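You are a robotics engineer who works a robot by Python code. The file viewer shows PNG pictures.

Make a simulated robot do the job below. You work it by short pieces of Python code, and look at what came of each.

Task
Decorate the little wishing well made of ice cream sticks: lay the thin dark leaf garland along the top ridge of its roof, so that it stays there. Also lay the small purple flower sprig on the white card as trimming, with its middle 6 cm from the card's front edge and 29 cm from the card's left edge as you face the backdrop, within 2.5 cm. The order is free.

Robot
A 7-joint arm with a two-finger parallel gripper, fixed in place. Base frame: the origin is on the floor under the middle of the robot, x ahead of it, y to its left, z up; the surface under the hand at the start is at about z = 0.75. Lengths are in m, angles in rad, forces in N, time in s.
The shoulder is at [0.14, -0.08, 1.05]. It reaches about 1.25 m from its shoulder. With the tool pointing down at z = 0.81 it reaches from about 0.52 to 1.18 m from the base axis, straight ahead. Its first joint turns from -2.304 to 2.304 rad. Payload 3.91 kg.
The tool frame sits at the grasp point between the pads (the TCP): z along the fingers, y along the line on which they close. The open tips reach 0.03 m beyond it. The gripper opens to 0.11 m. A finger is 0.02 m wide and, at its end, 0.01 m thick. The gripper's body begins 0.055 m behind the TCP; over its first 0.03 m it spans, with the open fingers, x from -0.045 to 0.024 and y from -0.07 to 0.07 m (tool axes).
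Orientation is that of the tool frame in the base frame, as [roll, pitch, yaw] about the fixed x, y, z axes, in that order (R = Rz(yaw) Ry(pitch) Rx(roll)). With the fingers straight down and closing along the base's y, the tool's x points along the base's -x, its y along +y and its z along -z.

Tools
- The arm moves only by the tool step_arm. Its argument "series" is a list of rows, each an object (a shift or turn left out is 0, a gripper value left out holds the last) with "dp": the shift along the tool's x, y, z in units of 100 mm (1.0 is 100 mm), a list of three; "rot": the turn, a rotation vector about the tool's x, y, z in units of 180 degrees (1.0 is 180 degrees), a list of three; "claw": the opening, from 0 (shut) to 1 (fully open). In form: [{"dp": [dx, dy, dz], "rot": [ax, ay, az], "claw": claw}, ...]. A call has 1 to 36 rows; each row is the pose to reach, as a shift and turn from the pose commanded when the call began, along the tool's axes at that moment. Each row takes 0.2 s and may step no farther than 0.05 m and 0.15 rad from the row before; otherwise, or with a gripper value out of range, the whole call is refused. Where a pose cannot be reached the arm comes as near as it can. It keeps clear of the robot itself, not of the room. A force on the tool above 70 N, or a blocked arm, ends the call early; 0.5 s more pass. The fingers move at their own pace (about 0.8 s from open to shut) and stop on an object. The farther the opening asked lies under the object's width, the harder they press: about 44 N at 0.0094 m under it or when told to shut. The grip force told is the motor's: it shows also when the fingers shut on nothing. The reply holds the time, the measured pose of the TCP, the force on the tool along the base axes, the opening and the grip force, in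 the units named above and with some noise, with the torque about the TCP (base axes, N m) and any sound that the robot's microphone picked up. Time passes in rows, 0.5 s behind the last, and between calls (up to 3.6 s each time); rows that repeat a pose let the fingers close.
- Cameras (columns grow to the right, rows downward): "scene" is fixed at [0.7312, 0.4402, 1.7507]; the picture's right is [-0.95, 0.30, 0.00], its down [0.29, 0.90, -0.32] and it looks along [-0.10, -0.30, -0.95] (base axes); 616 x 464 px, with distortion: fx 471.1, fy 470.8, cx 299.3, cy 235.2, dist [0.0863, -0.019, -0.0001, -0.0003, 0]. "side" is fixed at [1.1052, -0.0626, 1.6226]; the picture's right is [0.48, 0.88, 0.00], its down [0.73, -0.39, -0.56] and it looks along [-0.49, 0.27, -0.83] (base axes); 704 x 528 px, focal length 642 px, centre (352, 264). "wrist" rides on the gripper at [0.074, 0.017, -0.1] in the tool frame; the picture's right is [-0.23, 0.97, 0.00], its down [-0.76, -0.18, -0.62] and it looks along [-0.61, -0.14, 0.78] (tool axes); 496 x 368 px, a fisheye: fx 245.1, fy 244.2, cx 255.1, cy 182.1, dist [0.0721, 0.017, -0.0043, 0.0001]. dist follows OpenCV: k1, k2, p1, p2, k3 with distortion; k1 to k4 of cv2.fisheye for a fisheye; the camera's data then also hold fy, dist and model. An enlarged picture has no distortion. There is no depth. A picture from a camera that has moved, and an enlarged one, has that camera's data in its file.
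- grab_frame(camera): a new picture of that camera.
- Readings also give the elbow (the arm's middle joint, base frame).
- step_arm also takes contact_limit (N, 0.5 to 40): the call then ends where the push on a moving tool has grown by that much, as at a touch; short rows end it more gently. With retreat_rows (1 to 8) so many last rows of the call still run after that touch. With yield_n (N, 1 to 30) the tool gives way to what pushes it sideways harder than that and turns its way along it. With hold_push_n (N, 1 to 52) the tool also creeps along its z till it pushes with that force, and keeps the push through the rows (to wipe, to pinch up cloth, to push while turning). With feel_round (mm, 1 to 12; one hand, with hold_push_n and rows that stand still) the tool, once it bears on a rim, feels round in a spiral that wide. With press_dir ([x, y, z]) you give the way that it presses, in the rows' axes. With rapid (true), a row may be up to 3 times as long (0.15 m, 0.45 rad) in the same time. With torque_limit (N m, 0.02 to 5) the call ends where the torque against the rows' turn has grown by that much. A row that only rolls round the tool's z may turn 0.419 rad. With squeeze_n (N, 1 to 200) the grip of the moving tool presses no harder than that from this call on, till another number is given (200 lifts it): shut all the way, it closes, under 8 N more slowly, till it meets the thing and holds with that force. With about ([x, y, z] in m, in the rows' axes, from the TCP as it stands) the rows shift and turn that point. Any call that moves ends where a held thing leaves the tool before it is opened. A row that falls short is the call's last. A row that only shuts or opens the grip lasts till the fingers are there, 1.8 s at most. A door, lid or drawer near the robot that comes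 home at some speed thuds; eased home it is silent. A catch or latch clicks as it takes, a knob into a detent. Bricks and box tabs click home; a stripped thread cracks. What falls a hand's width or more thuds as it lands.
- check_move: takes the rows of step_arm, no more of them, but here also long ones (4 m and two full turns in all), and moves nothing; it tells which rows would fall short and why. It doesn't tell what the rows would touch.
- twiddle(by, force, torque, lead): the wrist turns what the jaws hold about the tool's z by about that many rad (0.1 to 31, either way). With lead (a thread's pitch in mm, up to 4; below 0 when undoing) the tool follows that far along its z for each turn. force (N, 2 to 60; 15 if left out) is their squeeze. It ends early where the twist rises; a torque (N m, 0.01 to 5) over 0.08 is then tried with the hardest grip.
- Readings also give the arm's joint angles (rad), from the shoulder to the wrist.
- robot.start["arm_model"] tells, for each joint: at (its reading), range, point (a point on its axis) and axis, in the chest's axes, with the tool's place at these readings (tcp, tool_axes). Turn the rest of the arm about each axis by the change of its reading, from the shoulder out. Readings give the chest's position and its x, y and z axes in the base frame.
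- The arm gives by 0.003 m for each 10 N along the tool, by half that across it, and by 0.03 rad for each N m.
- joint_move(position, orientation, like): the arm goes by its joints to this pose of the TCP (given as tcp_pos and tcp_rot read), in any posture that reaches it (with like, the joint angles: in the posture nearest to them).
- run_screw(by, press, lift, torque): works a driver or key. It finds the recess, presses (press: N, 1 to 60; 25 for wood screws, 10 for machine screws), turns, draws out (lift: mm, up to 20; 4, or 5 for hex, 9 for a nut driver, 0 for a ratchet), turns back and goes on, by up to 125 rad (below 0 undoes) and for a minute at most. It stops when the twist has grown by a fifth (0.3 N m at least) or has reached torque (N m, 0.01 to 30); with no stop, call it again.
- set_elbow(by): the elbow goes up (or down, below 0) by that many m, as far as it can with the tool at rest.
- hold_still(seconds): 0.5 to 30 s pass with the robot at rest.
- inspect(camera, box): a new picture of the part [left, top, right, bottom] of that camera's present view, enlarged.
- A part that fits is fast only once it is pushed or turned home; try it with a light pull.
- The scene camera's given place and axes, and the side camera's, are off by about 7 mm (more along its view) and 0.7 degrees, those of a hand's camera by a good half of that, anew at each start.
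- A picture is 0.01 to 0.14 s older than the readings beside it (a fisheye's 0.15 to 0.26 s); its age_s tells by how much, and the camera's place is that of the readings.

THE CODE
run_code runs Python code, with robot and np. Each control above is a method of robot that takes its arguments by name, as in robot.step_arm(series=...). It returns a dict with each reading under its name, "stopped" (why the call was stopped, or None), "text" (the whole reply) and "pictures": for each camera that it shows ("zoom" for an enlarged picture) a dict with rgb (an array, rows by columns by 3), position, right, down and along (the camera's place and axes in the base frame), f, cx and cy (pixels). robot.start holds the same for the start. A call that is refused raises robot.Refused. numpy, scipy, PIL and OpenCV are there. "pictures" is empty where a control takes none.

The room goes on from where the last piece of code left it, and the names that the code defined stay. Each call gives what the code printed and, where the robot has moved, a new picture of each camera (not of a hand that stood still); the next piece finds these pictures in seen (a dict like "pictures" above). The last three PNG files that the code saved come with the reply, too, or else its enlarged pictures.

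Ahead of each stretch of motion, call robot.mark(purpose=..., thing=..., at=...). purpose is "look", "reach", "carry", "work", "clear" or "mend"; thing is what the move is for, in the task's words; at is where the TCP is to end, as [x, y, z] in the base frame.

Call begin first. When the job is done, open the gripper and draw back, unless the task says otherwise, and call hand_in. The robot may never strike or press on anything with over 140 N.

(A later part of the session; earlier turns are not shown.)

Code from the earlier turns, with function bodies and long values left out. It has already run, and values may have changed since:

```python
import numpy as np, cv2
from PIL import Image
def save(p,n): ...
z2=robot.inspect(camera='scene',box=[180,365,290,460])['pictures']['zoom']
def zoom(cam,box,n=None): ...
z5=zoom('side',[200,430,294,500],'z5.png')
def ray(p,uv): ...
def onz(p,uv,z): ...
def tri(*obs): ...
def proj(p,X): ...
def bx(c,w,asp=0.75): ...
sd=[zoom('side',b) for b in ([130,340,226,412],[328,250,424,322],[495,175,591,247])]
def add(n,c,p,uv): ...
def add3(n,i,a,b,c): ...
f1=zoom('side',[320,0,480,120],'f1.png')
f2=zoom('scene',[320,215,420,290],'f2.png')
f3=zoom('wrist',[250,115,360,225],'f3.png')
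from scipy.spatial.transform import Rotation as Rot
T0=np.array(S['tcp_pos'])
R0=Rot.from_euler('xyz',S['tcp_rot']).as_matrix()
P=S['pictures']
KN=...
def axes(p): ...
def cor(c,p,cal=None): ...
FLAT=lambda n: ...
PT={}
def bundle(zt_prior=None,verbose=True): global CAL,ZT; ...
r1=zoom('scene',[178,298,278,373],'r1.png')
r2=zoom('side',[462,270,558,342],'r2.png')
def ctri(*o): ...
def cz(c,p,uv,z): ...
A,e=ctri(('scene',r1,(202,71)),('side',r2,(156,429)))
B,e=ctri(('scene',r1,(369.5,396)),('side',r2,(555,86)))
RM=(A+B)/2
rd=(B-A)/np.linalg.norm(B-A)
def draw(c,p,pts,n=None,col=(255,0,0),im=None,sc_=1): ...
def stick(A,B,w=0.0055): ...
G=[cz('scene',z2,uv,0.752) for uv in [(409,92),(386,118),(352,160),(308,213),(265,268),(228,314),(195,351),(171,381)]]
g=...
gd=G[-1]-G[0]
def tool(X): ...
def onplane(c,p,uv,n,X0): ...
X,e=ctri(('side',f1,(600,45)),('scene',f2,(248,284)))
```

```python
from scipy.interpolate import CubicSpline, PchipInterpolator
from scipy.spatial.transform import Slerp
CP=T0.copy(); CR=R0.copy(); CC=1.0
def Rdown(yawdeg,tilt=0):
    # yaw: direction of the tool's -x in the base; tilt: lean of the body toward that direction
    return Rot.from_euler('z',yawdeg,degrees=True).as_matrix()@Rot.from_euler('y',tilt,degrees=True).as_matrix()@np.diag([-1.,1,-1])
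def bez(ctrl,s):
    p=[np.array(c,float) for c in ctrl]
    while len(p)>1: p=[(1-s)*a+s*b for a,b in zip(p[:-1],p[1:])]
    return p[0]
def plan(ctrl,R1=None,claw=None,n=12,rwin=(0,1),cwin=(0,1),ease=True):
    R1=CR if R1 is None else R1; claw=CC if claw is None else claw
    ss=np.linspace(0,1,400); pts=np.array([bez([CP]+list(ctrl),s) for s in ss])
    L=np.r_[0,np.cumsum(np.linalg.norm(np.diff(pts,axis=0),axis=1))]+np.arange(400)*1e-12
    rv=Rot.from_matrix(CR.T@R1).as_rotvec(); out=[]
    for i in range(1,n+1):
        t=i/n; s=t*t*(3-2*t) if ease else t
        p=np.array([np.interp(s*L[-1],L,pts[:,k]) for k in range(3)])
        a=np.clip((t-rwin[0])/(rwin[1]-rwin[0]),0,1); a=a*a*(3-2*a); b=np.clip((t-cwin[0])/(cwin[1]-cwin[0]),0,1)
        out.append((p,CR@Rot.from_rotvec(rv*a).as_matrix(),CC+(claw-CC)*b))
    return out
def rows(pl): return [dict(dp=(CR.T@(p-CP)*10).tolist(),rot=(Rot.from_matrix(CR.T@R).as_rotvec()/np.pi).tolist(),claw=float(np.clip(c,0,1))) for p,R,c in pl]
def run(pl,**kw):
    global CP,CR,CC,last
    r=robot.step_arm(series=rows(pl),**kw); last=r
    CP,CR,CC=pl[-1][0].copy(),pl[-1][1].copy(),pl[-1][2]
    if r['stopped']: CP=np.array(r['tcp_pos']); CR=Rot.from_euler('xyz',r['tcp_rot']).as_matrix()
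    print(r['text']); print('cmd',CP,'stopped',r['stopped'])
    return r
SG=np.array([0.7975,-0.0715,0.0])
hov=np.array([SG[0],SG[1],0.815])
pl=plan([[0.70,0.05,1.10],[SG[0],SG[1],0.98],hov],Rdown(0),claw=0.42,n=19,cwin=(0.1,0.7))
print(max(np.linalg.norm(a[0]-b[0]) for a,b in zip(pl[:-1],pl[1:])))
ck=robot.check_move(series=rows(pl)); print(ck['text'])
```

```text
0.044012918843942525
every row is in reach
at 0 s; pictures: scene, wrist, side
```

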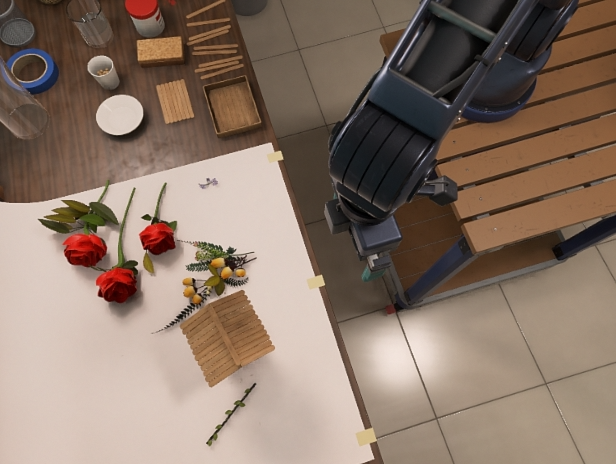

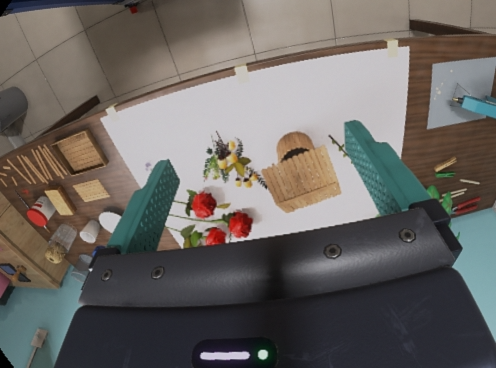

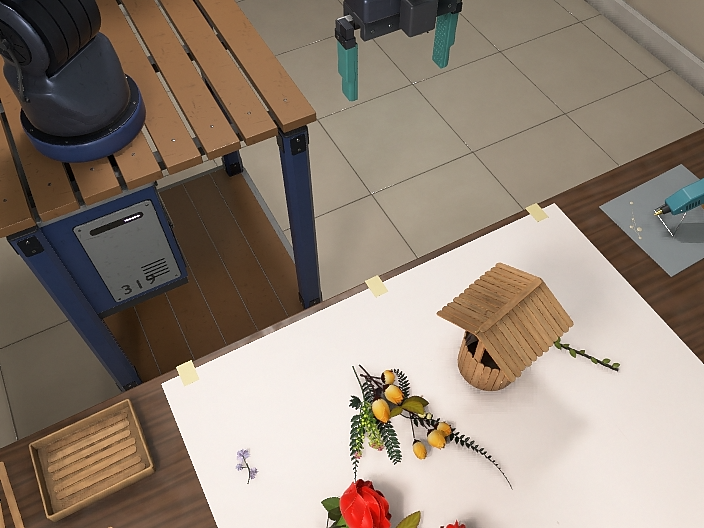

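```python
robot.mark(purpose='reach',thing='small purple flower sprig',at=[SG[0],SG[1],0.781])
r=run(pl)
w1=zoom('wrist',[170,80,330,240],'w1.png'); s1=zoom('side',[180,390,320,495],'s1.png')
draw('wrist',w1,[PT[k] for k in('sprigEnd','sprigFl','sprigTop')],'w1o.png')
print([proj(cor('wrist',w1),PT[k]) for k in('sprigEnd','sprigFl','sprigTop')])
```

```text
clock: 4.2
tcp_pos: [0.7982, -0.0709, 0.8139]
tcp_rot: [-3.139, 0.001, 3.14]
force: [0.2, 0.0, -0.5]
wrist_torque: [0.0, -0.02, 0.01]
grip_width: 0.0479
gripper_force: 0.0
joint angles: [-0.105, 0.698, -0.115, 1.951, 0.15, 0.499, -0.115]
elbow: [0.5217, -0.0452, 1.4365]
joints allow a turn about the tool's z of: [3.84, -4.014]
chest position: [0.1398, -0.0004, 1.0491]
chest axes: [[1.0, 0.0, -0.0001], [0.0, 1.0, 0.0], [0.0001, 0.0, 1.0]]
cmd [ 0.7975 -0.0715  0.815 ] stopped None
[array([256.876, 236.399]), array([256.9395, 108.5978]), array([271.6474, 148.1813])]
at 4 s; pictures: scene, wrist, side, w1.png, s1.png, w1o.png
```

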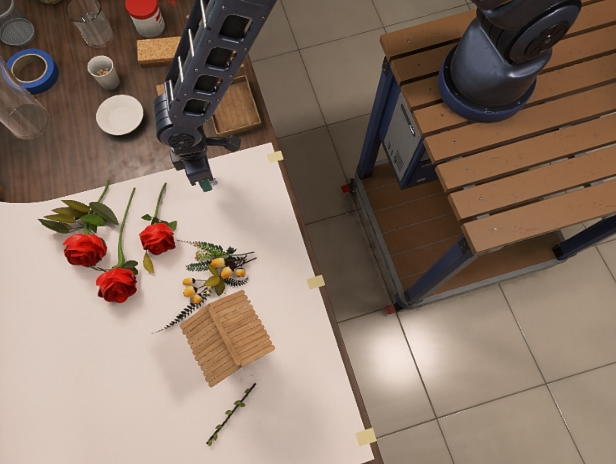

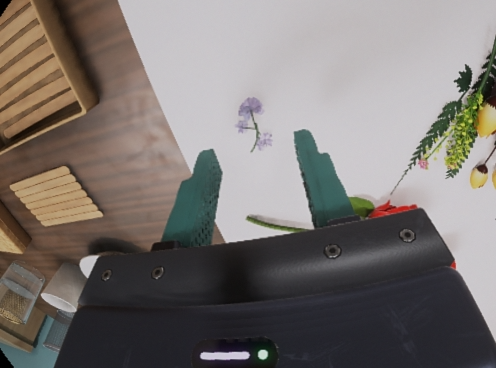

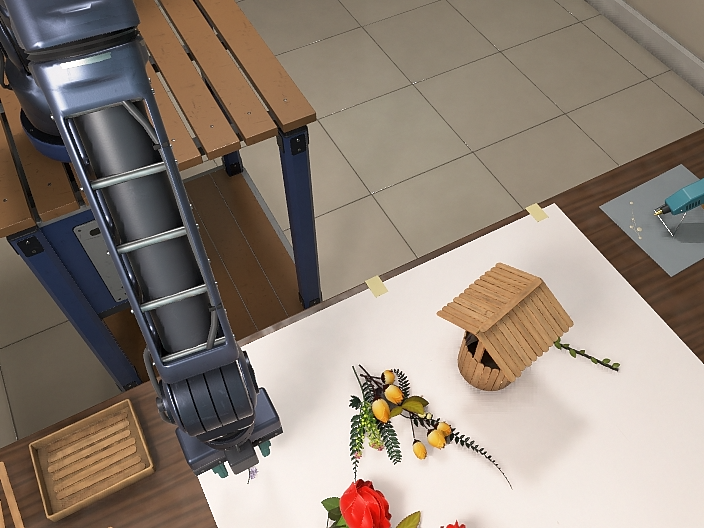

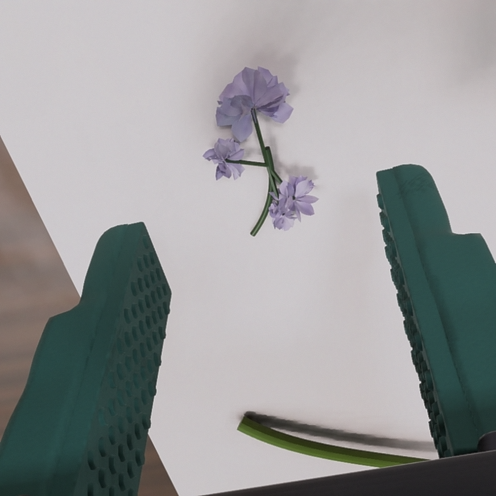

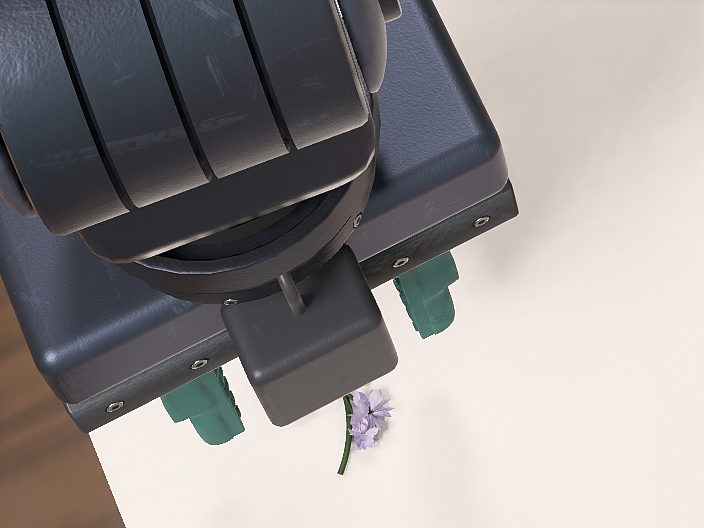

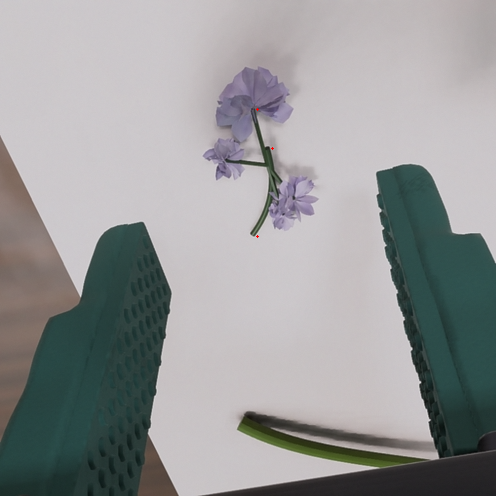

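```python
add('sprigEnd','wrist',w1,(252.5,235)); add('sprigFl','wrist',w1,(253,109)); add('sprigTop','wrist',w1,(267.5,147))
def pose(r): return np.array(r['tcp_pos']),Rot.from_euler('xyz',r['tcp_rot']).as_matrix()
def campose(p):
    # tool pose that belongs to a wrist picture's data
    R=axes(p)@axes(P['wrist']).T@R0
    return np.array(p['position'])-R@(R0.T@(np.array(P['wrist']['position'])-T0)),R
T1,R1=pose(r); print(T1,campose(w1)[0])
for t,uv in (((-.024,.0455,-.0642),(481,221)),((-.024,-.0463,-.064),(114,407))):
    print(proj(cor('side',s1),T1+R1@np.array(t)),uv)
    KN.append(('side',s1,np.array(uv,float),T1+R1@np.array(t),0.0008))
KN.append(('side',f1,np.array((571,24.)),T0+R0@np.array((-.024,.0455,-.0642)),0.0008))
KN.append(('side',f1,np.array((232,140.)),T0+R0@np.array((-.024,-.0463,-.064)),0.0008))
for t in ((.01,.024,.03),(.01,-.024,.03),(-.01,-.024,.03)): print(t,proj(cor('wrist',w1),T1+R1@np.array(t)))
bundle(verbose=False)
for k in ('sprigEnd','sprigFl','cL','cR','gNear','gFar'): print(k,PT[k])
```

```text
[ 0.7982 -0.0709  0.8139] [ 0.8001 -0.071   0.8139]
[477.5785 220.842 ] (481, 221)
[110.0316 404.4997] (114, 407)
(0.01, 0.024, 0.03) [373.2851 162.4718]
(0.01, -0.024, 0.03) [144.7125 210.6908]
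(-0.01, -0.024, 0.03) [173.7877 286.594 ]

 {'scene': array([ 0.002 , -0.0027, -0.0015,  0.0039, -0.005 , -0.0079]), 'side': array([-0.0045, -0.0014,  0.0041,  0.0084, -0.0091, -0.001 ]), 'wrist': array([ 0.0001, -0.0015,  0.    ,  0.0037, -0.0021,  0.0038])} [0.749  0.3034 0.2332 0.4022 0.0006] 10.054386475819467
sprigEnd [ 0.8193 -0.0798  0.7494]
sprigFl [ 0.7828 -0.0705  0.7553]
cL [0.6258 0.5838 0.749 ]
cR [ 0.6262 -0.1349  0.7489]
gNear [0.807  0.3874 0.7508]
gFar [0.9251 0.4645 0.7514]
at 4 s; pictures: none, as the robot has not moved
```

```python
print(R0.T@(P['wrist']['position']-T0), R1.T@(w1['position']-T1), R1.T@(r['pictures']['wrist']['position']-T1))
print(R0.T@axes(P['wrist']),'\n',R1.T@axes(w1))
for i in range(3):
    g=robot.grab_frame(camera='wrist'); print(g.get('tcp_pos'),g.get('tcp_rot'),g['pictures']['wrist']['position'],g['pictures']['wrist']['along'],g.get('clock'))
print(g['text'])
```

```text
Traceback (most recent call last):
  File "code15", line 2, in <module>
    print(R0.T@(P['wrist']['position']-T0), R1.T@(w1['position']-T1), R1.T@(r['pictures']['wrist']['position']-T1))
                                                                            ~~~~~~~~~~~~~^^^^^^^^^
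KeyError: 'wrist'
at 4 s; pictures: none, as the robot has not moved
```

```python
print(r['pictures'].keys())
print(R0.T@(P['wrist']['position']-T0), R1.T@(w1['position']-T1))
print(R0.T@axes(P['wrist']),'\n',R1.T@axes(w1))
for i in range(3):
    g=robot.grab_frame(camera='wrist'); print(g.get('tcp_pos'),g.get('tcp_rot'),g['pictures']['wrist']['position'],g['pictures']['wrist']['along'],g.get('clock'))
print(g['text'])
```

```text
dict_keys([])
[ 0.0768  0.0168 -0.1006] [ 0.0748  0.0167 -0.1007]
[[-0.2245 -0.7621 -0.6073]
 [ 0.9745 -0.1766 -0.1387]
 [-0.0015 -0.623   0.7823]] 
 [[-0.2245 -0.7628 -0.6063]
 [ 0.9745 -0.1765 -0.1387]
 [-0.0012 -0.622   0.783 ]]
None None [ 0.7233 -0.0538  0.9145] [ 0.6069 -0.1417 -0.782 ] None
None None [ 0.7233 -0.0538  0.9145] [ 0.6069 -0.1417 -0.782 ] None
None None [ 0.7233 -0.0538  0.9145] [ 0.6069 -0.1417 -0.782 ] None
taken
at 4 s; pictures: none, as the robot has not moved
```

```python
AW=(R0.T@axes(P['wrist'])+R1.T@axes(w1))/2; U,_,Vt=np.linalg.svd(AW); AW=U@Vt
OW=np.array([0.0752,0.0170,-0.1006])
def campose(p):
    R=axes(p)@AW.T; U,_,Vt=np.linalg.svd(R); R=U@Vt
    return np.array(p['position'])-R@OW,R
Ta,Ra=campose(P['wrist']); Tb,Rb=campose(w1); print(Ta,Tb)
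def kn(c,p,uv,TR,t,s): return (c,p,np.array(uv,float),TR[0]+TR[1]@np.array(t),s)
KN=[kn('side',f1,(531,302),(Ta,Ra),(-.01,.055,.03),.0012),kn('side',f1,(494,261),(Ta,Ra),(.01,.055,.03),.0012),kn('side',f1,(165,437),(Ta,Ra),(-.01,-.055,.03),.0012),
 kn('wrist',f3,(416,39),(Ta,Ra),(.01,.055,.03),.001),kn('wrist',f3,(416,165),(Ta,Ra),(-.01,.055,.03),.001),
 kn('side',f1,(571,24),(Ta,Ra),(-.024,.0459,-.064),.001),kn('side',f1,(232,140),(Ta,Ra),(-.024,-.0459,-.064),.001),
 kn('side',s1,(481,221),(Tb,Rb),(-.024,.0459,-.064),.001),kn('side',s1,(114,407),(Tb,Rb),(-.024,-.0459,-.064),.001)]
bundle(verbose=True)
for uv,x in (((376,172),.01),((143,222),.01),((171,292),-.01)):
    X=onplane('wrist',w1,uv,Rb[:,0],Tb+Rb[:,0]*x); print(uv,Rb.T@(X-Tb))
for uv,x in (((416,39),.01),((416,165),-.01)):
    X=onplane('wrist',f3,uv,Ra[:,0],Ta+Ra[:,0]*x); print(uv,Ra.T@(X-Ta))
```

```text
[0.5917 0.2592 1.1556] [ 0.7985 -0.0712  0.814 ]
cR [ 0.6254 -0.1356  0.7482] [0.1, 0.1, 0.0]
t0_in_r [ 0.6454 -0.1075  0.7482] [0.1, 0.1, 0.1]
t0_in_l [ 0.6454 -0.0835  0.7481] [0.1, 0.1, 0.1]
t0_out_r [ 0.6098 -0.1077  0.7482] [0.1, 0.1, 0.1]
t0_out_l [ 0.6099 -0.0837  0.7482] [0.1, 0.1, 0.1]
t1_in_r [0.6444 0.2126 0.7482] [0.1, 0.1, 0.1]
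t1_in_l [0.6443 0.2366 0.7481] [0.0, 0.2, 0.1]
t1_out_r [0.6089 0.2126 0.7482] [0.2, 0.0, 0.1]
t1_out_l [0.6089 0.2366 0.7482] [0.2, 0.1, 0.1]
t2_in_r [0.6434 0.5325 0.7482] [0.1, 0.0, 0.0]
t2_in_l [0.6435 0.5565 0.7482] [0.2, 0.1, 0.1]
t2_out_r [0.6079 0.5322 0.7481] [0.1, 0.3, 0.2]
t2_out_l [0.608  0.5564 0.7482] [0.0, 0.1, 0.0]
cL [0.6234 0.5843 0.7482] [0.0, 0.1, 0.1]
ridgeR [0.8372 0.2424 0.9154] [0.2, 0.9, 0.2]
ridgeL [0.8088 0.364  0.9177] [0.3, 0.3, 0.1]
gFar [0.9234 0.4655 0.7503] [0.1, 0.1]
sprigEnd [ 0.8188 -0.08    0.7483] [0.2, 0.2, 0.1]
sprigFl [ 0.7821 -0.0708  0.754 ] [0.1, 0.1, 0.0]
sprigTop [ 0.7935 -0.07    0.751 ] [0.2, 0.1, 0.0]
gNear [0.8054 0.388  0.7498] [0.1, 0.2]
eFR [0.7731 0.2316 0.8826] [0.5, 0.6, 0.3]
eFL [0.7461 0.345  0.8832] [0.4, 0.8, 0.5]
eBR [0.9019 0.2615 0.8824] [0.2, 0.1]
eBL [0.874  0.3758 0.8805] [0.4, 0.4]
floor 1.0; floor 0.7; floor 0.3; floor 0.4; floor 0.5; floor 0.1; floor 0.7; floor 0.2; floor 0.9; floor 0.5; floor 1.0; known side 0.3; known side 1.0; known side 1.0; known wrist 0.6; known wrist 0.6; known side 0.1; known side 0.4; known side 0.6; known side 0.5; 
 {'scene': array([ 0.0025, -0.0026, -0.0023,  0.0044, -0.0045, -0.0106]), 'side': array([-0.0035, -0.0011,  0.0035,  0.0093, -0.0111, -0.0028]), 'wrist': array([-0.0004, -0.0021, -0.0008,  0.0053, -0.0009,  0.0016])} [0.7482 0.3004 0.2324 0.4024 0.0029] 11.274732743904542
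(376, 172) [0.01   0.0246 0.029 ]
(143, 222) [ 0.01   -0.0244  0.0285]
(171, 292) [-0.01   -0.0249  0.0306]
(416, 39) [0.01   0.0553 0.0291]
(416, 165) [-0.01    0.0555  0.0295]
at 4 s; pictures: none, as the robot has not moved
```

```python
tgt=CP+np.array([-0.0015,-0.0013,0]); 
pl=[(np.array([tgt[0],tgt[1],z]),CR.copy(),0.40) for z in (0.805,0.795,0.788,0.784,0.782,0.781,0.780,0.7792,0.7785)]
r=run(pl,contact_limit=2.0)
w2=zoom('wrist',[170,80,330,240],'w2.png'); print(campose(w2)[0])
```

```text
clock: 7.2
tcp_pos: [0.7957, -0.0707, 0.7805]
tcp_rot: [-3.139, 0.0, 3.14]
force: [0.1, 0.1, 1.5]
wrist_torque: [0.01, 0.01, 0.02]
grip_width: 0.0439
gripper_force: 0.1
joint angles: [-0.093, 0.75, -0.101, 1.95, 0.155, 0.449, -0.122]
elbow: [0.5408, -0.0466, 1.4161]
joints allow a turn about the tool's z of: [4.014, -4.014]
chest position: [0.1398, -0.0004, 1.0491]
chest axes: [[1.0, 0.0, -0.0001], [0.0, 1.0, 0.0], [0.0001, 0.0, 1.0]]
stopped in row 9: the force on the tool changed by as much as was asked; the commanded pose now lies on the row's line, as far along as the tool got
cmd [ 0.7957 -0.0707  0.7805] stopped stopped in row 9: the force on the tool changed by as much as was asked; the commanded pose now lies on the row's line, as far along as the tool got
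[ 0.796  -0.0728  0.7812]
at 7 s; pictures: scene, wrist, side, w2.png
```

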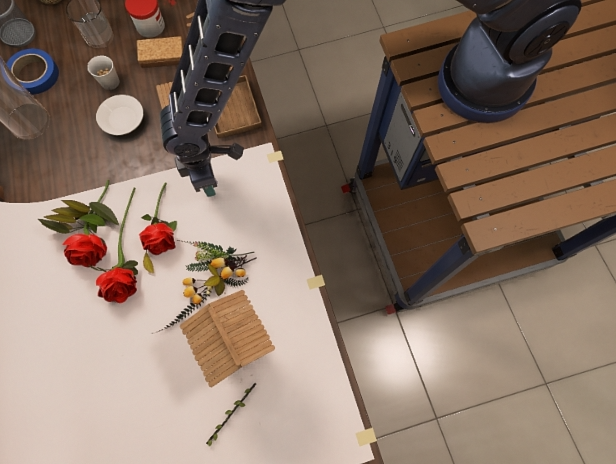

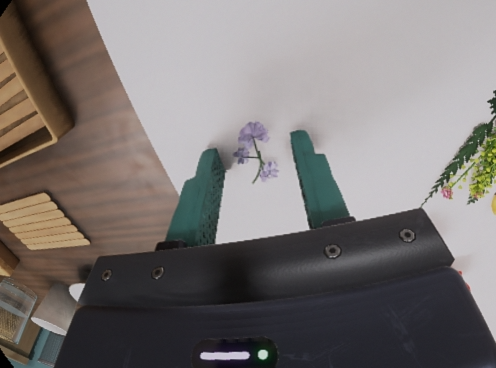

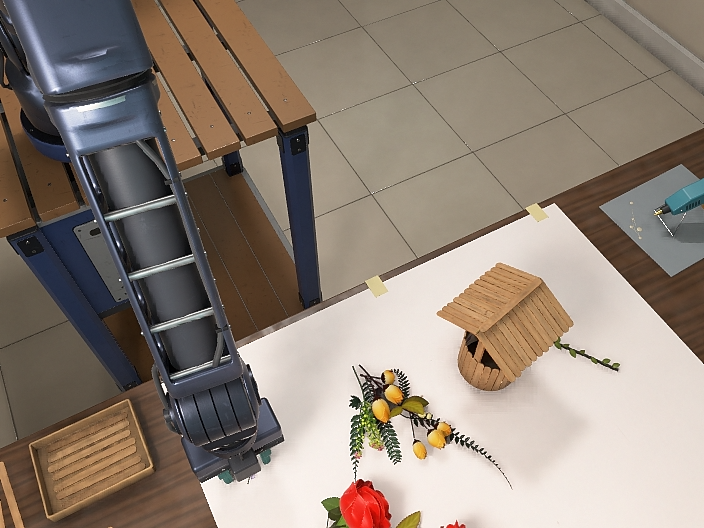

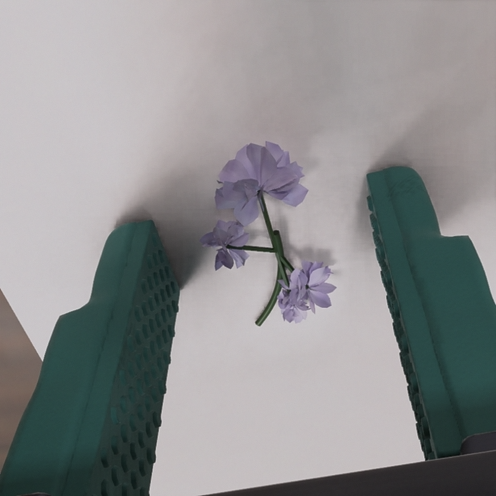

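```python
CP=np.array([tgt[0],tgt[1],0.7808]); CR=Rdown(0)
Tc,Rc=campose(w2)
p=CP+[0,0,0.0012]
r=run([(p,CR.copy(),0.40*0.8),(p,CR.copy(),0.0),(p,CR.copy(),0.0)],squeeze_n=6)
w3=zoom('wrist',[170,80,330,240],'w3.png'); print(campose(w3)[0])
```

```text
clock: 9.1
tcp_pos: [0.7953, -0.0708, 0.7827]
tcp_rot: [-3.141, 0.0, 3.14]
force: [-0.4, 0.3, 0.2]
mean force: [0.31, 0.23, -0.25]
wrist_torque: [-0.03, -0.01, -0.03]
grip_width: 0.0214
gripper_force: 4.6
joint angles: [-0.093, 0.747, -0.101, 1.95, 0.155, 0.452, -0.122]
elbow: [0.5373, -0.0454, 1.4178]
joints allow a turn about the tool's z of: [4.014, -4.014]
chest position: [0.1398, -0.0004, 1.0491]
chest axes: [[1.0, 0.0, -0.0001], [0.0, 1.0, 0.0], [0.0001, 0.0, 1.0]]
cmd [ 0.796  -0.0728  0.782 ] stopped None
[ 0.7955 -0.0725  0.7812]
at 9 s; pictures: scene, wrist, side, w3.png
```

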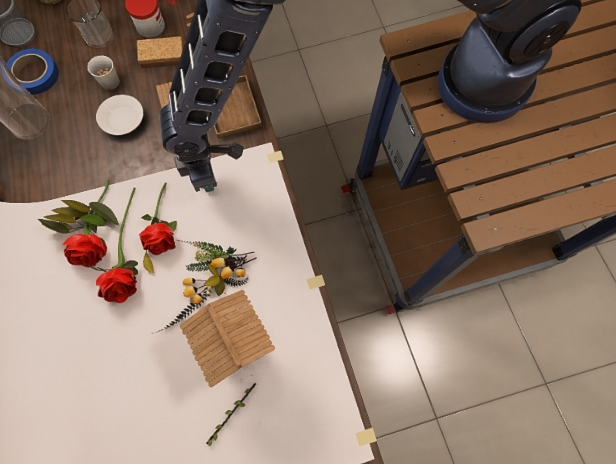

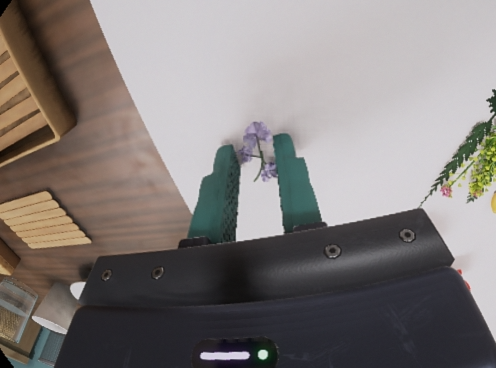

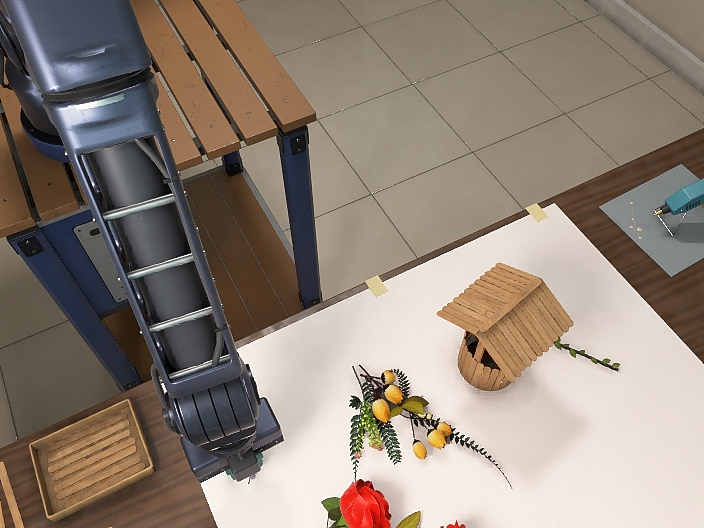

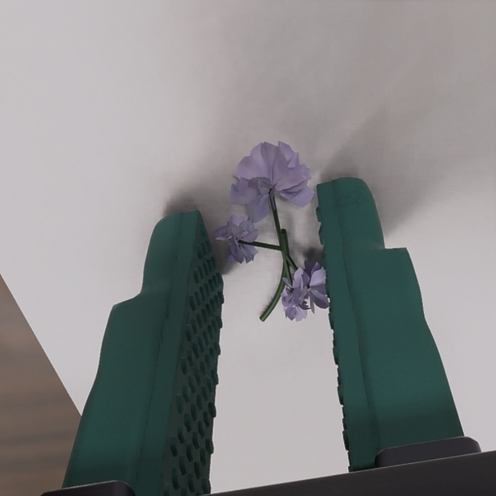

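```python
g=robot.inspect(camera='wrist',box=[200,100,310,210]); w4=g['pictures']['zoom']; save(w4,'w4.png'); print(g['text'],campose(w4)[0],w4['age_s'])
```

```text
4.32 times; it has an f, cx and cy of its own [ 0.7955 -0.0725  0.7812] 0.229
at 9 s; pictures: w4.png
```

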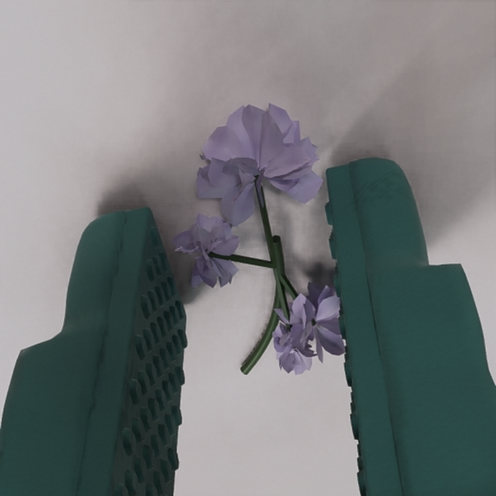

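```python
TG=np.array([0.6248+0.06-0.001,0.584-0.29-0.001,0.782])
robot.mark(purpose='carry',thing='small purple flower sprig',at=TG.tolist())
r=run(plan([CP+[0,0,0.025],CP+[-0.005,0.006,0.04]],n=4))
w5=zoom('wrist',[200,100,310,210],'w5.png'); print(campose(w5)[0])
```

```text
clock: 10.2
tcp_pos: [0.7903, -0.0664, 0.8223]
tcp_rot: [-3.141, 0.001, -3.141]
force: [-0.1, 0.1, -0.4]
wrist_torque: [0.01, -0.01, -0.01]
grip_width: 0.0152
gripper_force: 7.2
joint angles: [-0.112, 0.677, -0.113, 1.97, 0.147, 0.501, -0.106]
elbow: [0.5121, -0.0439, 1.4444]
joints allow a turn about the tool's z of: [3.84, -4.014]
chest position: [0.1398, -0.0004, 1.0491]
chest axes: [[1.0, 0.0, -0.0001], [0.0, 1.0, 0.0], [0.0001, 0.0, 1.0]]
cmd [ 0.791  -0.0668  0.822 ] stopped None
[ 0.7907 -0.0654  0.8226]
at 10 s; pictures: scene, wrist, side, w5.png
```

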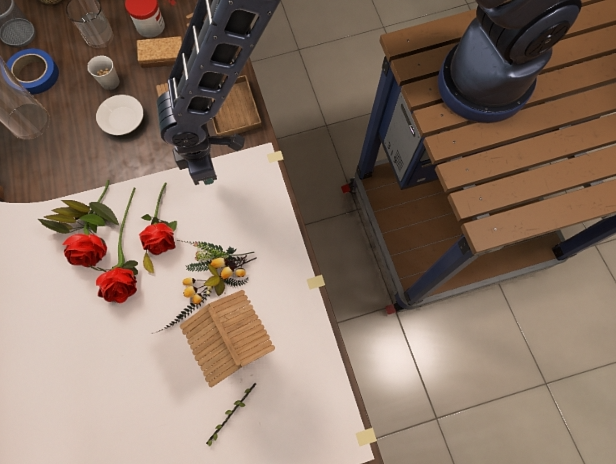

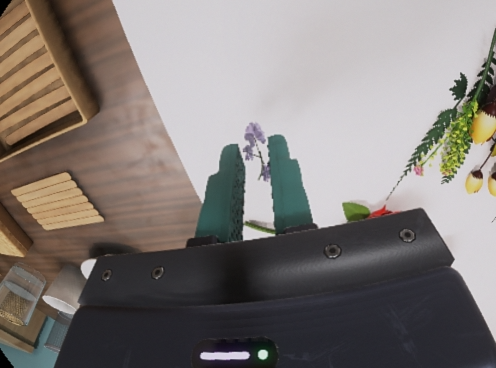

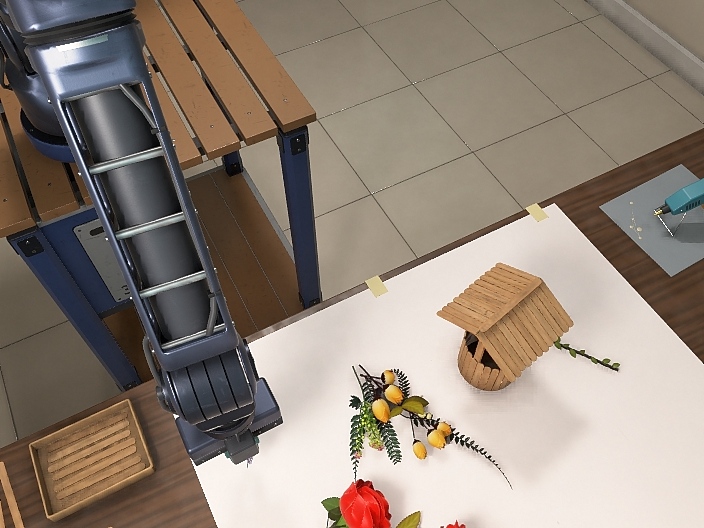

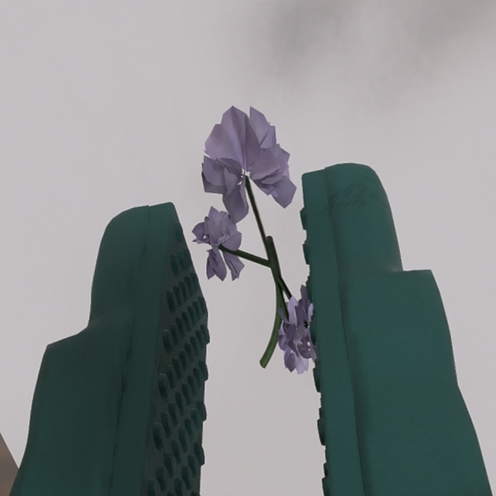

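```python
pl=plan([[0.70,0.02,0.875],[0.665,0.15,0.865],[TG[0]-0.004,TG[1],0.86],[TG[0],TG[1],0.80]],n=16)
for p,_,_ in pl: print(p)
r=run(pl)
w6=zoom('wrist',[200,100,310,210],'w6.png'); print(campose(w6)[0])
u=proj(cor('side',P['side']),[TG[0],TG[1],0.775]); s6=zoom('side',bx(u,110),'s6.png')
```

```text
[ 0.7879 -0.0638  0.8238]
[ 0.7793 -0.055   0.8286]
[ 0.7665 -0.0404  0.8354]
[ 0.751  -0.0201  0.8429]
[0.7346 0.0059 0.85  ]
[0.719  0.0369 0.8556]
[0.7054 0.0718 0.8592]
[0.6945 0.1091 0.8605]
[0.6867 0.1472 0.8596]
[0.6819 0.1843 0.8563]
[0.6796 0.219  0.8507]
[0.6793 0.2494 0.8424]
[0.6805 0.2734 0.8309]
[0.6823 0.288  0.8169]
[0.6835 0.2927 0.8047]
[0.6838 0.293  0.8   ]
clock: 13.8
tcp_pos: [0.6831, 0.2921, 0.801]
tcp_rot: [-3.139, 0.0, -3.141]
force: [0.3, -0.1, -0.4]
wrist_torque: [0.01, 0.02, 0.0]
grip_width: 0.0151
gripper_force: 5.6
joint angles: [-0.702, 0.721, -0.124, 1.946, 0.175, 0.485, 0.452]
elbow: [0.4416, 0.1647, 1.4254]
joints allow a turn about the tool's z of: [3.316, -4.538]
chest position: [0.1397, -0.0004, 1.0491]
chest axes: [[1.0, 0.0, 0.0], [0.0, 1.0, 0.0], [0.0, 0.0, 1.0]]
cmd [0.6838 0.293  0.8   ] stopped None
[0.6834 0.2927 0.8014]
at 14 s; pictures: scene, wrist, side, w6.png, s6.png
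```

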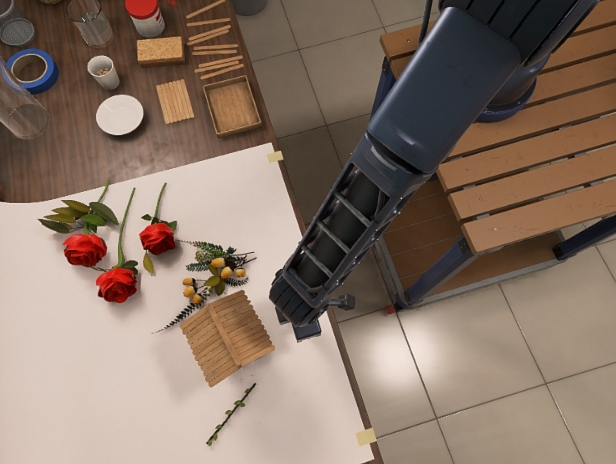

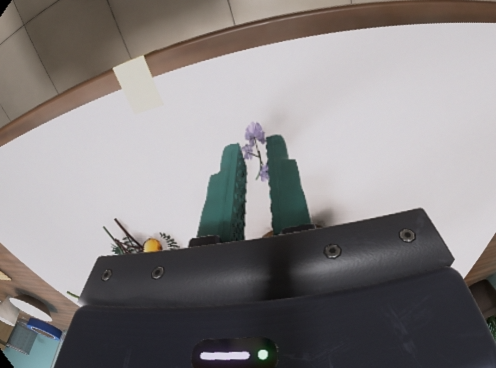

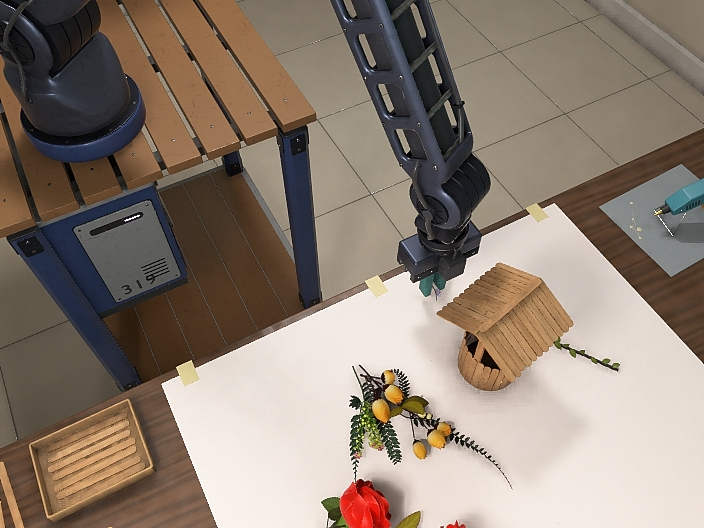

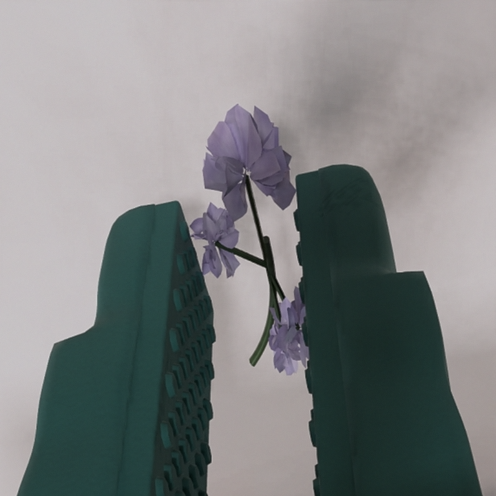

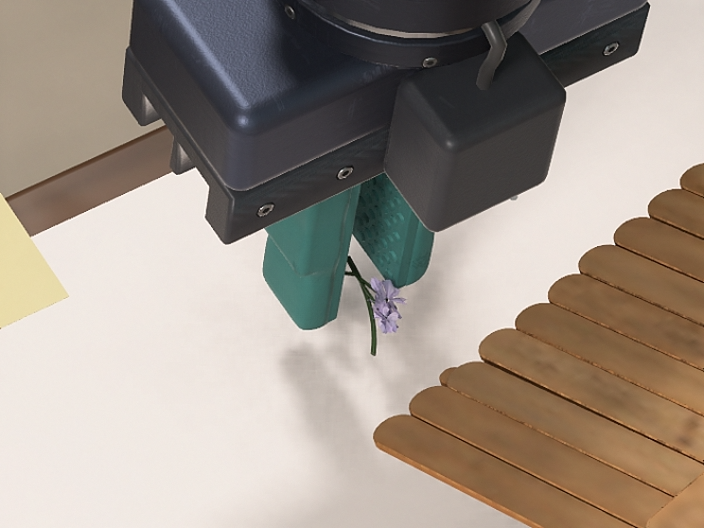

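```python
T6,R6=campose(w6)
X,e=ctri(('wrist',w6,(252,364)),('side',s6,(374,354))); print(R6.T@(X-T6),e)
X,e=ctri(('wrist',w6,(266,237)),('side',s6,(349,257))); print(R6.T@(X-T6),e)
print('orig',Rc.T@(PT['sprigEnd']-Tc),Rc.T@(PT['sprigTop']-Tc))
w7=zoom('wrist',[95,40,185,130],'w7.png')
print([proj(cor('wrist',w7),PT[k]) for k in ('t1_in_r','t1_in_l','t1_out_r','t1_out_l')])
for t in ((-.024,.0459,-.064),(-.024,-.0459,-.064)): print(proj(cor('side',s6),T6+R6@np.array(t)))
c6=zoom('scene',[265,285,365,360],'c6.png')
```

```text
[-0.0217 -0.0058  0.0317] [0.0007, 0.0007]
[0.0028 0.0019 0.0275] [0.0007, 0.0007]
orig [-0.0227 -0.007   0.033 ] [0.0026 0.0029 0.0301]
[array([253.3916, 408.0372]), array([387.1024, 374.4568]), array([113.3993, 171.2188]), array([265.0379, 126.5252])]
[619.4863  49.4215]
[272.3318 208.2486]
at 14 s; pictures: w7.png, c6.png
```

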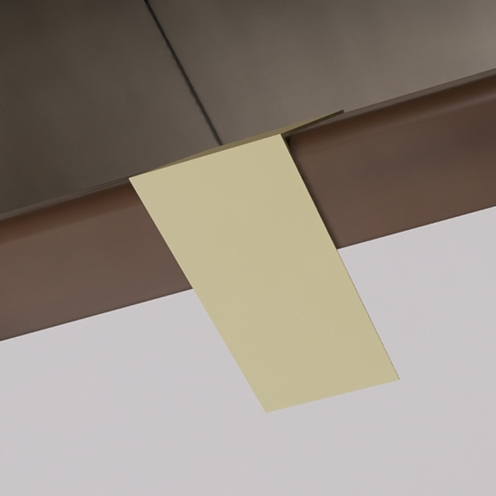

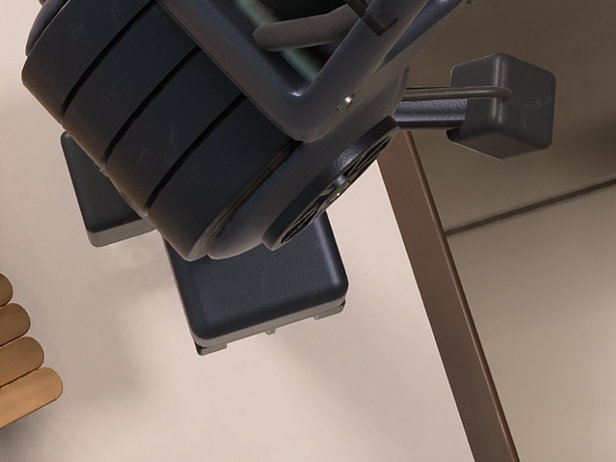

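```python
pl=[(np.array([TG[0],TG[1],z]),CR.copy(),0.0) for z in (0.795,0.790,0.786,0.784,0.7828,0.7820)]
r=run(pl,contact_limit=1.5)
w8=zoom('wrist',[200,100,310,210],'w8.png'); print(campose(w8)[0])
s8=zoom('side',bx(u,110),'s8.png')
```

```text
clock: 15.4
tcp_pos: [0.6835, 0.2948, 0.7818]
tcp_rot: [-3.139, 0.0, -3.141]
force: [0.3, 0.9, 0.8]
wrist_torque: [-0.01, -0.03, 0.0]
grip_width: 0.015
gripper_force: 5.6
joint angles: [-0.696, 0.75, -0.117, 1.939, 0.178, 0.461, 0.45]
elbow: [0.4528, 0.1745, 1.4154]
joints allow a turn about the tool's z of: [3.316, -4.538]
chest position: [0.1398, -0.0004, 1.0491]
chest axes: [[1.0, 0.0, -0.0001], [0.0, 1.0, 0.0], [0.0001, 0.0, 1.0]]
cmd [0.6838 0.293  0.782 ] stopped None
[0.683  0.2946 0.7818]
at 15 s; pictures: scene, wrist, side, w8.png, s8.png
```

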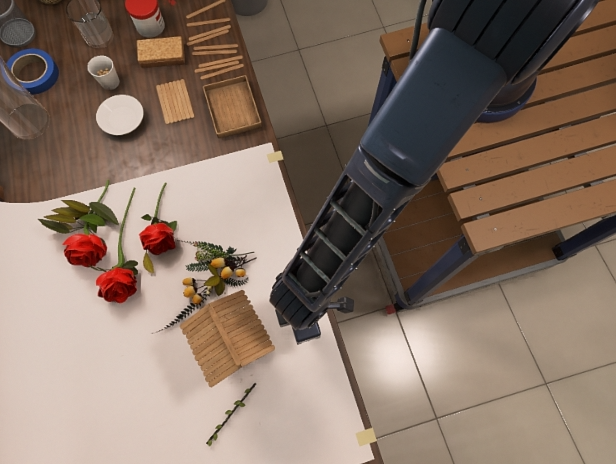

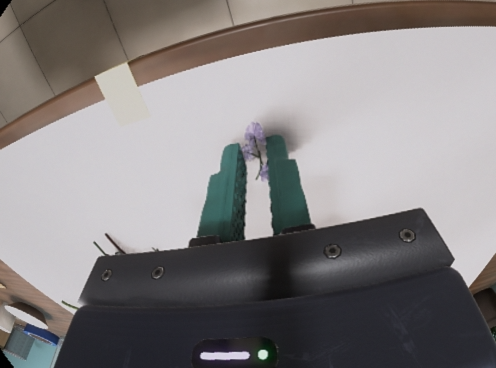

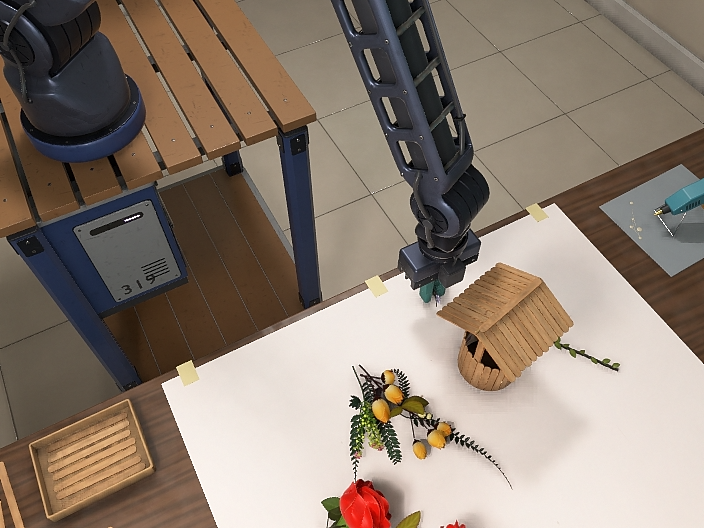

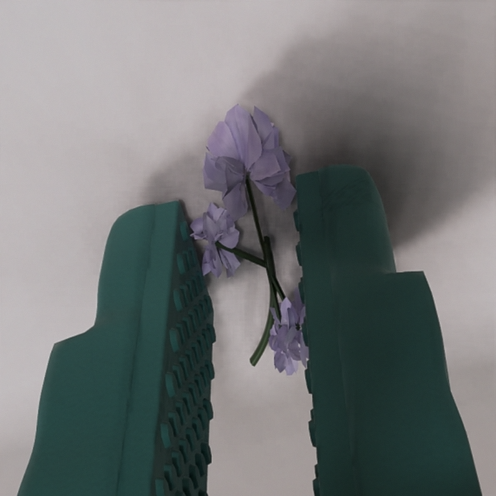

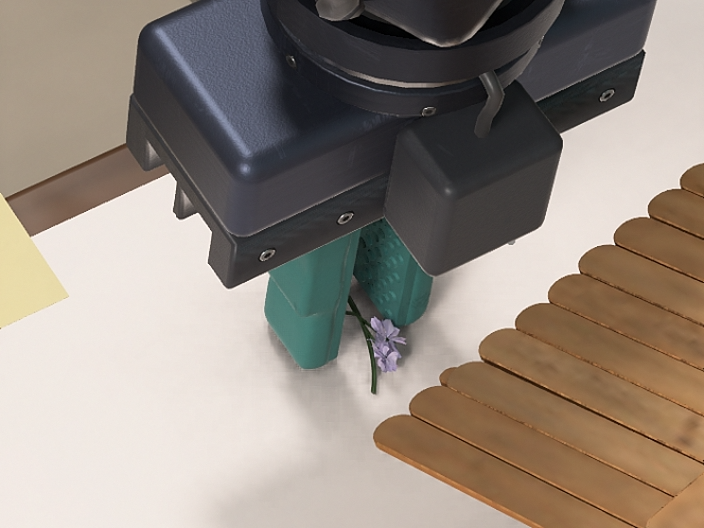

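```python
A,_=ctri(('scene',r1,(202,71)),('side',r2,(156,429))); B,_=ctri(('scene',r1,(369.5,396)),('side',r2,(555,86)))
RM=(A+B)/2; rd=B-A; rd[2]=0; rd/=np.linalg.norm(rd); rn=np.array([rd[1],-rd[0],0]); print(RM,rd)
WELL=[RM+rd*a+rn*b+[0,0,0.002-abs(b)*0.54] for a in np.linspace(-0.064,0.062,43) for b in np.linspace(-0.068,0.068,47)]
WELL+=[[RM[0]+0.042*np.cos(t),RM[1]+0.042*np.sin(t),z] for t in np.linspace(0,6.28,30) for z in np.linspace(0.75,0.89,15)]
WELL=np.array(WELL)
def clear(p,R,claw):
    Q=(WELL-p)@R; w=claw*0.055
    def box(lo,hi): return np.linalg.norm(np.maximum(0,np.maximum(np.array(lo)-Q,Q-np.array(hi))),axis=1).min()
    cyl=np.hypot(np.maximum(0,np.hypot(Q[:,0],Q[:,1])-0.045),np.maximum(0,np.maximum(Q[:,2]+0.10,-0.26-Q[:,2]))).min()
    return np.array([box([-.012,-w-.02,-.07],[.012,w+.02,.03]),box([-.025,-.056,-.11],[.025,.056,-.055]),box([-.046,-.017,-.11],[0,.017,-.06]),cyl,box([.02,-.003,-.13],[.105,.042,-.088])])
G=np.array([cz('scene',z2,uv,ZT+0.0025) for uv in [(409,92),(386,118),(352,160),(308,213),(265,268),(228,314),(195,351),(171,381)]])
gm=G.mean(0); gd=np.linalg.svd(G-gm)[2][0]; gd*=np.sign(gd[0]); gn=np.array([-gd[1],gd[0],0]); GM=gm+gd*((G[0]+G[-1])/2-gm)@gd if False else gm+gd*(((G[0]+G[-1])/2-gm)@gd)
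gyaw=np.degrees(np.arctan2(gd[1],gd[0])); print(GM,gyaw,(G-gm)@gn)
for off,tilt in ((0,0),(.01,0),(.02,0),(.025,0),(0,8),(0,12),(0.005,8),(.01,6),(.01,8),(.015,5)):
    R=Rdown(gyaw,tilt); tip=GM+gd*off; tip[2]=0.7515+0.01*np.sin(np.radians(tilt)); p=tip-R[:,2]*0.03
    print(off,tilt,clear(p,R,0.27))
```

```text
[0.8242 0.3046 0.9194] [-0.2265  0.974   0.    ]
[0.8643 0.4266 0.7507] 33.526119293538535 [ 0.0003 -0.0002 -0.0001 -0.0003  0.0003  0.0005 -0.0003 -0.0001]
0 0 [0.035  0.     0.0322 0.0028 0.0083]
0.01 0 [0.0373 0.0005 0.038  0.0069 0.0118]
0.02 0 [0.042  0.0105 0.0453 0.0124 0.0156]
0.025 0 [0.045  0.0155 0.0493 0.0157 0.0178]
0 8 [0.0372 0.0087 0.0439 0.0115 0.0159]
0 12 [0.0407 0.0174 0.0509 0.0177 0.0199]
0.005 8 [0.0398 0.0136 0.0478 0.0146 0.0178]
0.01 6 [0.0409 0.0142 0.0483 0.0148 0.0176]
0.01 8 [0.0428 0.0186 0.0519 0.018  0.0196]
0.015 5 [0.0431 0.0169 0.0505 0.0166 0.0185]
at 15 s; pictures: none, as the robot has not moved
```

```python
OFF,TILT=0.011,6.0
RG=Rdown(gyaw,TILT); tipG=GM+gd*OFF+[0.001,0,0]; tipG[2]=0.7515+0.01*np.sin(np.radians(TILT)); PG=tipG-RG[:,2]*0.03; print(PG)
sv=(CP.copy(),CR.copy(),CC)
CP=np.array([TG[0]-0.002,TG[1]+0.002,0.815]); CC=0.33
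ctrlG=[[0.665,0.36,0.86],[0.66,0.50,0.86],[0.85,0.51,0.85],PG+[0,0.004,0.06],PG+[0,0,0.022]]
pl=plan(ctrlG,RG,claw=0.27,n=15,rwin=(0.15,0.85))
for p,R,c in pl: print(p,clear(p,R,c).min().round(4))
CP,CR,CC=sv
print(robot.check_move(series=rows(pl+[(PG,RG,0.27)]))['text'])
```

```text
[0.8771 0.4344 0.7824]
[0.6809 0.2987 0.8175] 0.0243
[0.6786 0.3097 0.8236] 0.024
[0.6764 0.3277 0.8314] 0.023
[0.6765 0.352  0.8391] 0.0251
[0.6818 0.3806 0.8456] 0.0309
[0.6948 0.4106 0.8501] 0.0263
[0.7169 0.4375 0.8521] 0.0377
[0.7464 0.4572 0.8518] 0.0488
[0.7796 0.4677 0.8495] 0.0485
[0.8123 0.4691 0.8453] 0.0421
[0.8409 0.4631 0.8392] 0.0295
[0.8622 0.4522 0.8308] 0.0148
[0.8738 0.441  0.8197] 0.013
[0.8769 0.4353 0.8088] 0.0136
[0.8771 0.4344 0.8044] 0.0137
every row is in reach
at 15 s; pictures: scene, wrist, side
```

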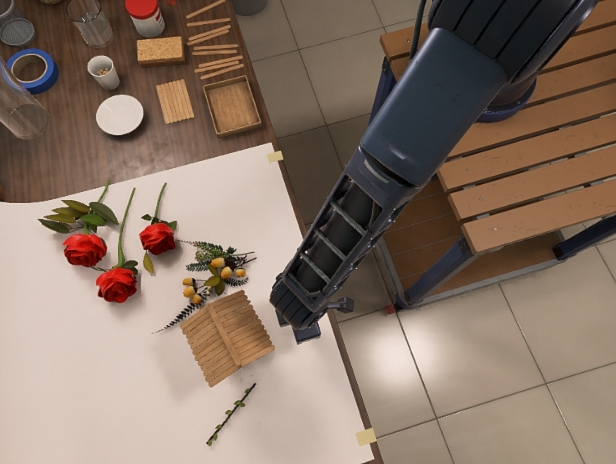

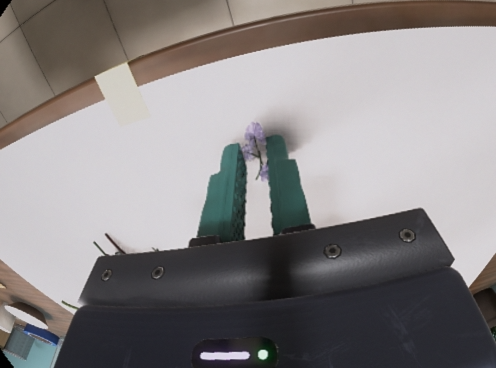

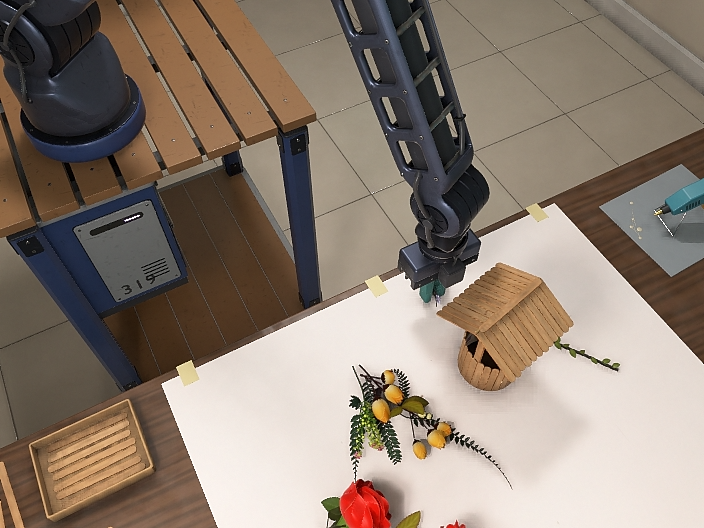

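```python
up=np.array([TG[0]-0.002,TG[1]+0.002,0.815])
robot.mark(purpose='clear',thing='small purple flower sprig',at=up.tolist())
p0=CP.copy()
pl=[(p0,CR.copy(),0.33)]+[(p0+(up-p0)*s,CR.copy(),0.33) for s in (0.15,0.55,1.0)]
r=run(pl)
w9=zoom('wrist',[170,70,330,230],'w9.png')
```

```text
clock: 17.1
tcp_pos: [0.6809, 0.2965, 0.816]
tcp_rot: [-3.141, 0.001, -3.141]
force: [0.0, 0.5, 0.2]
wrist_torque: [-0.02, -0.01, 0.03]
grip_width: 0.0359
gripper_force: 0.1
joint angles: [-0.712, 0.7, -0.129, 1.946, 0.169, 0.506, 0.463]
elbow: [0.4323, 0.166, 1.4363]
joints allow a turn about the tool's z of: [3.316, -4.538]
chest position: [0.1398, -0.0004, 1.0491]
chest axes: [[1.0, 0.0, -0.0001], [0.0, 1.0, 0.0], [0.0001, 0.0, 1.0]]
cmd [0.6818 0.295  0.815 ] stopped None
at 17 s; pictures: scene, wrist, side, w9.png
```

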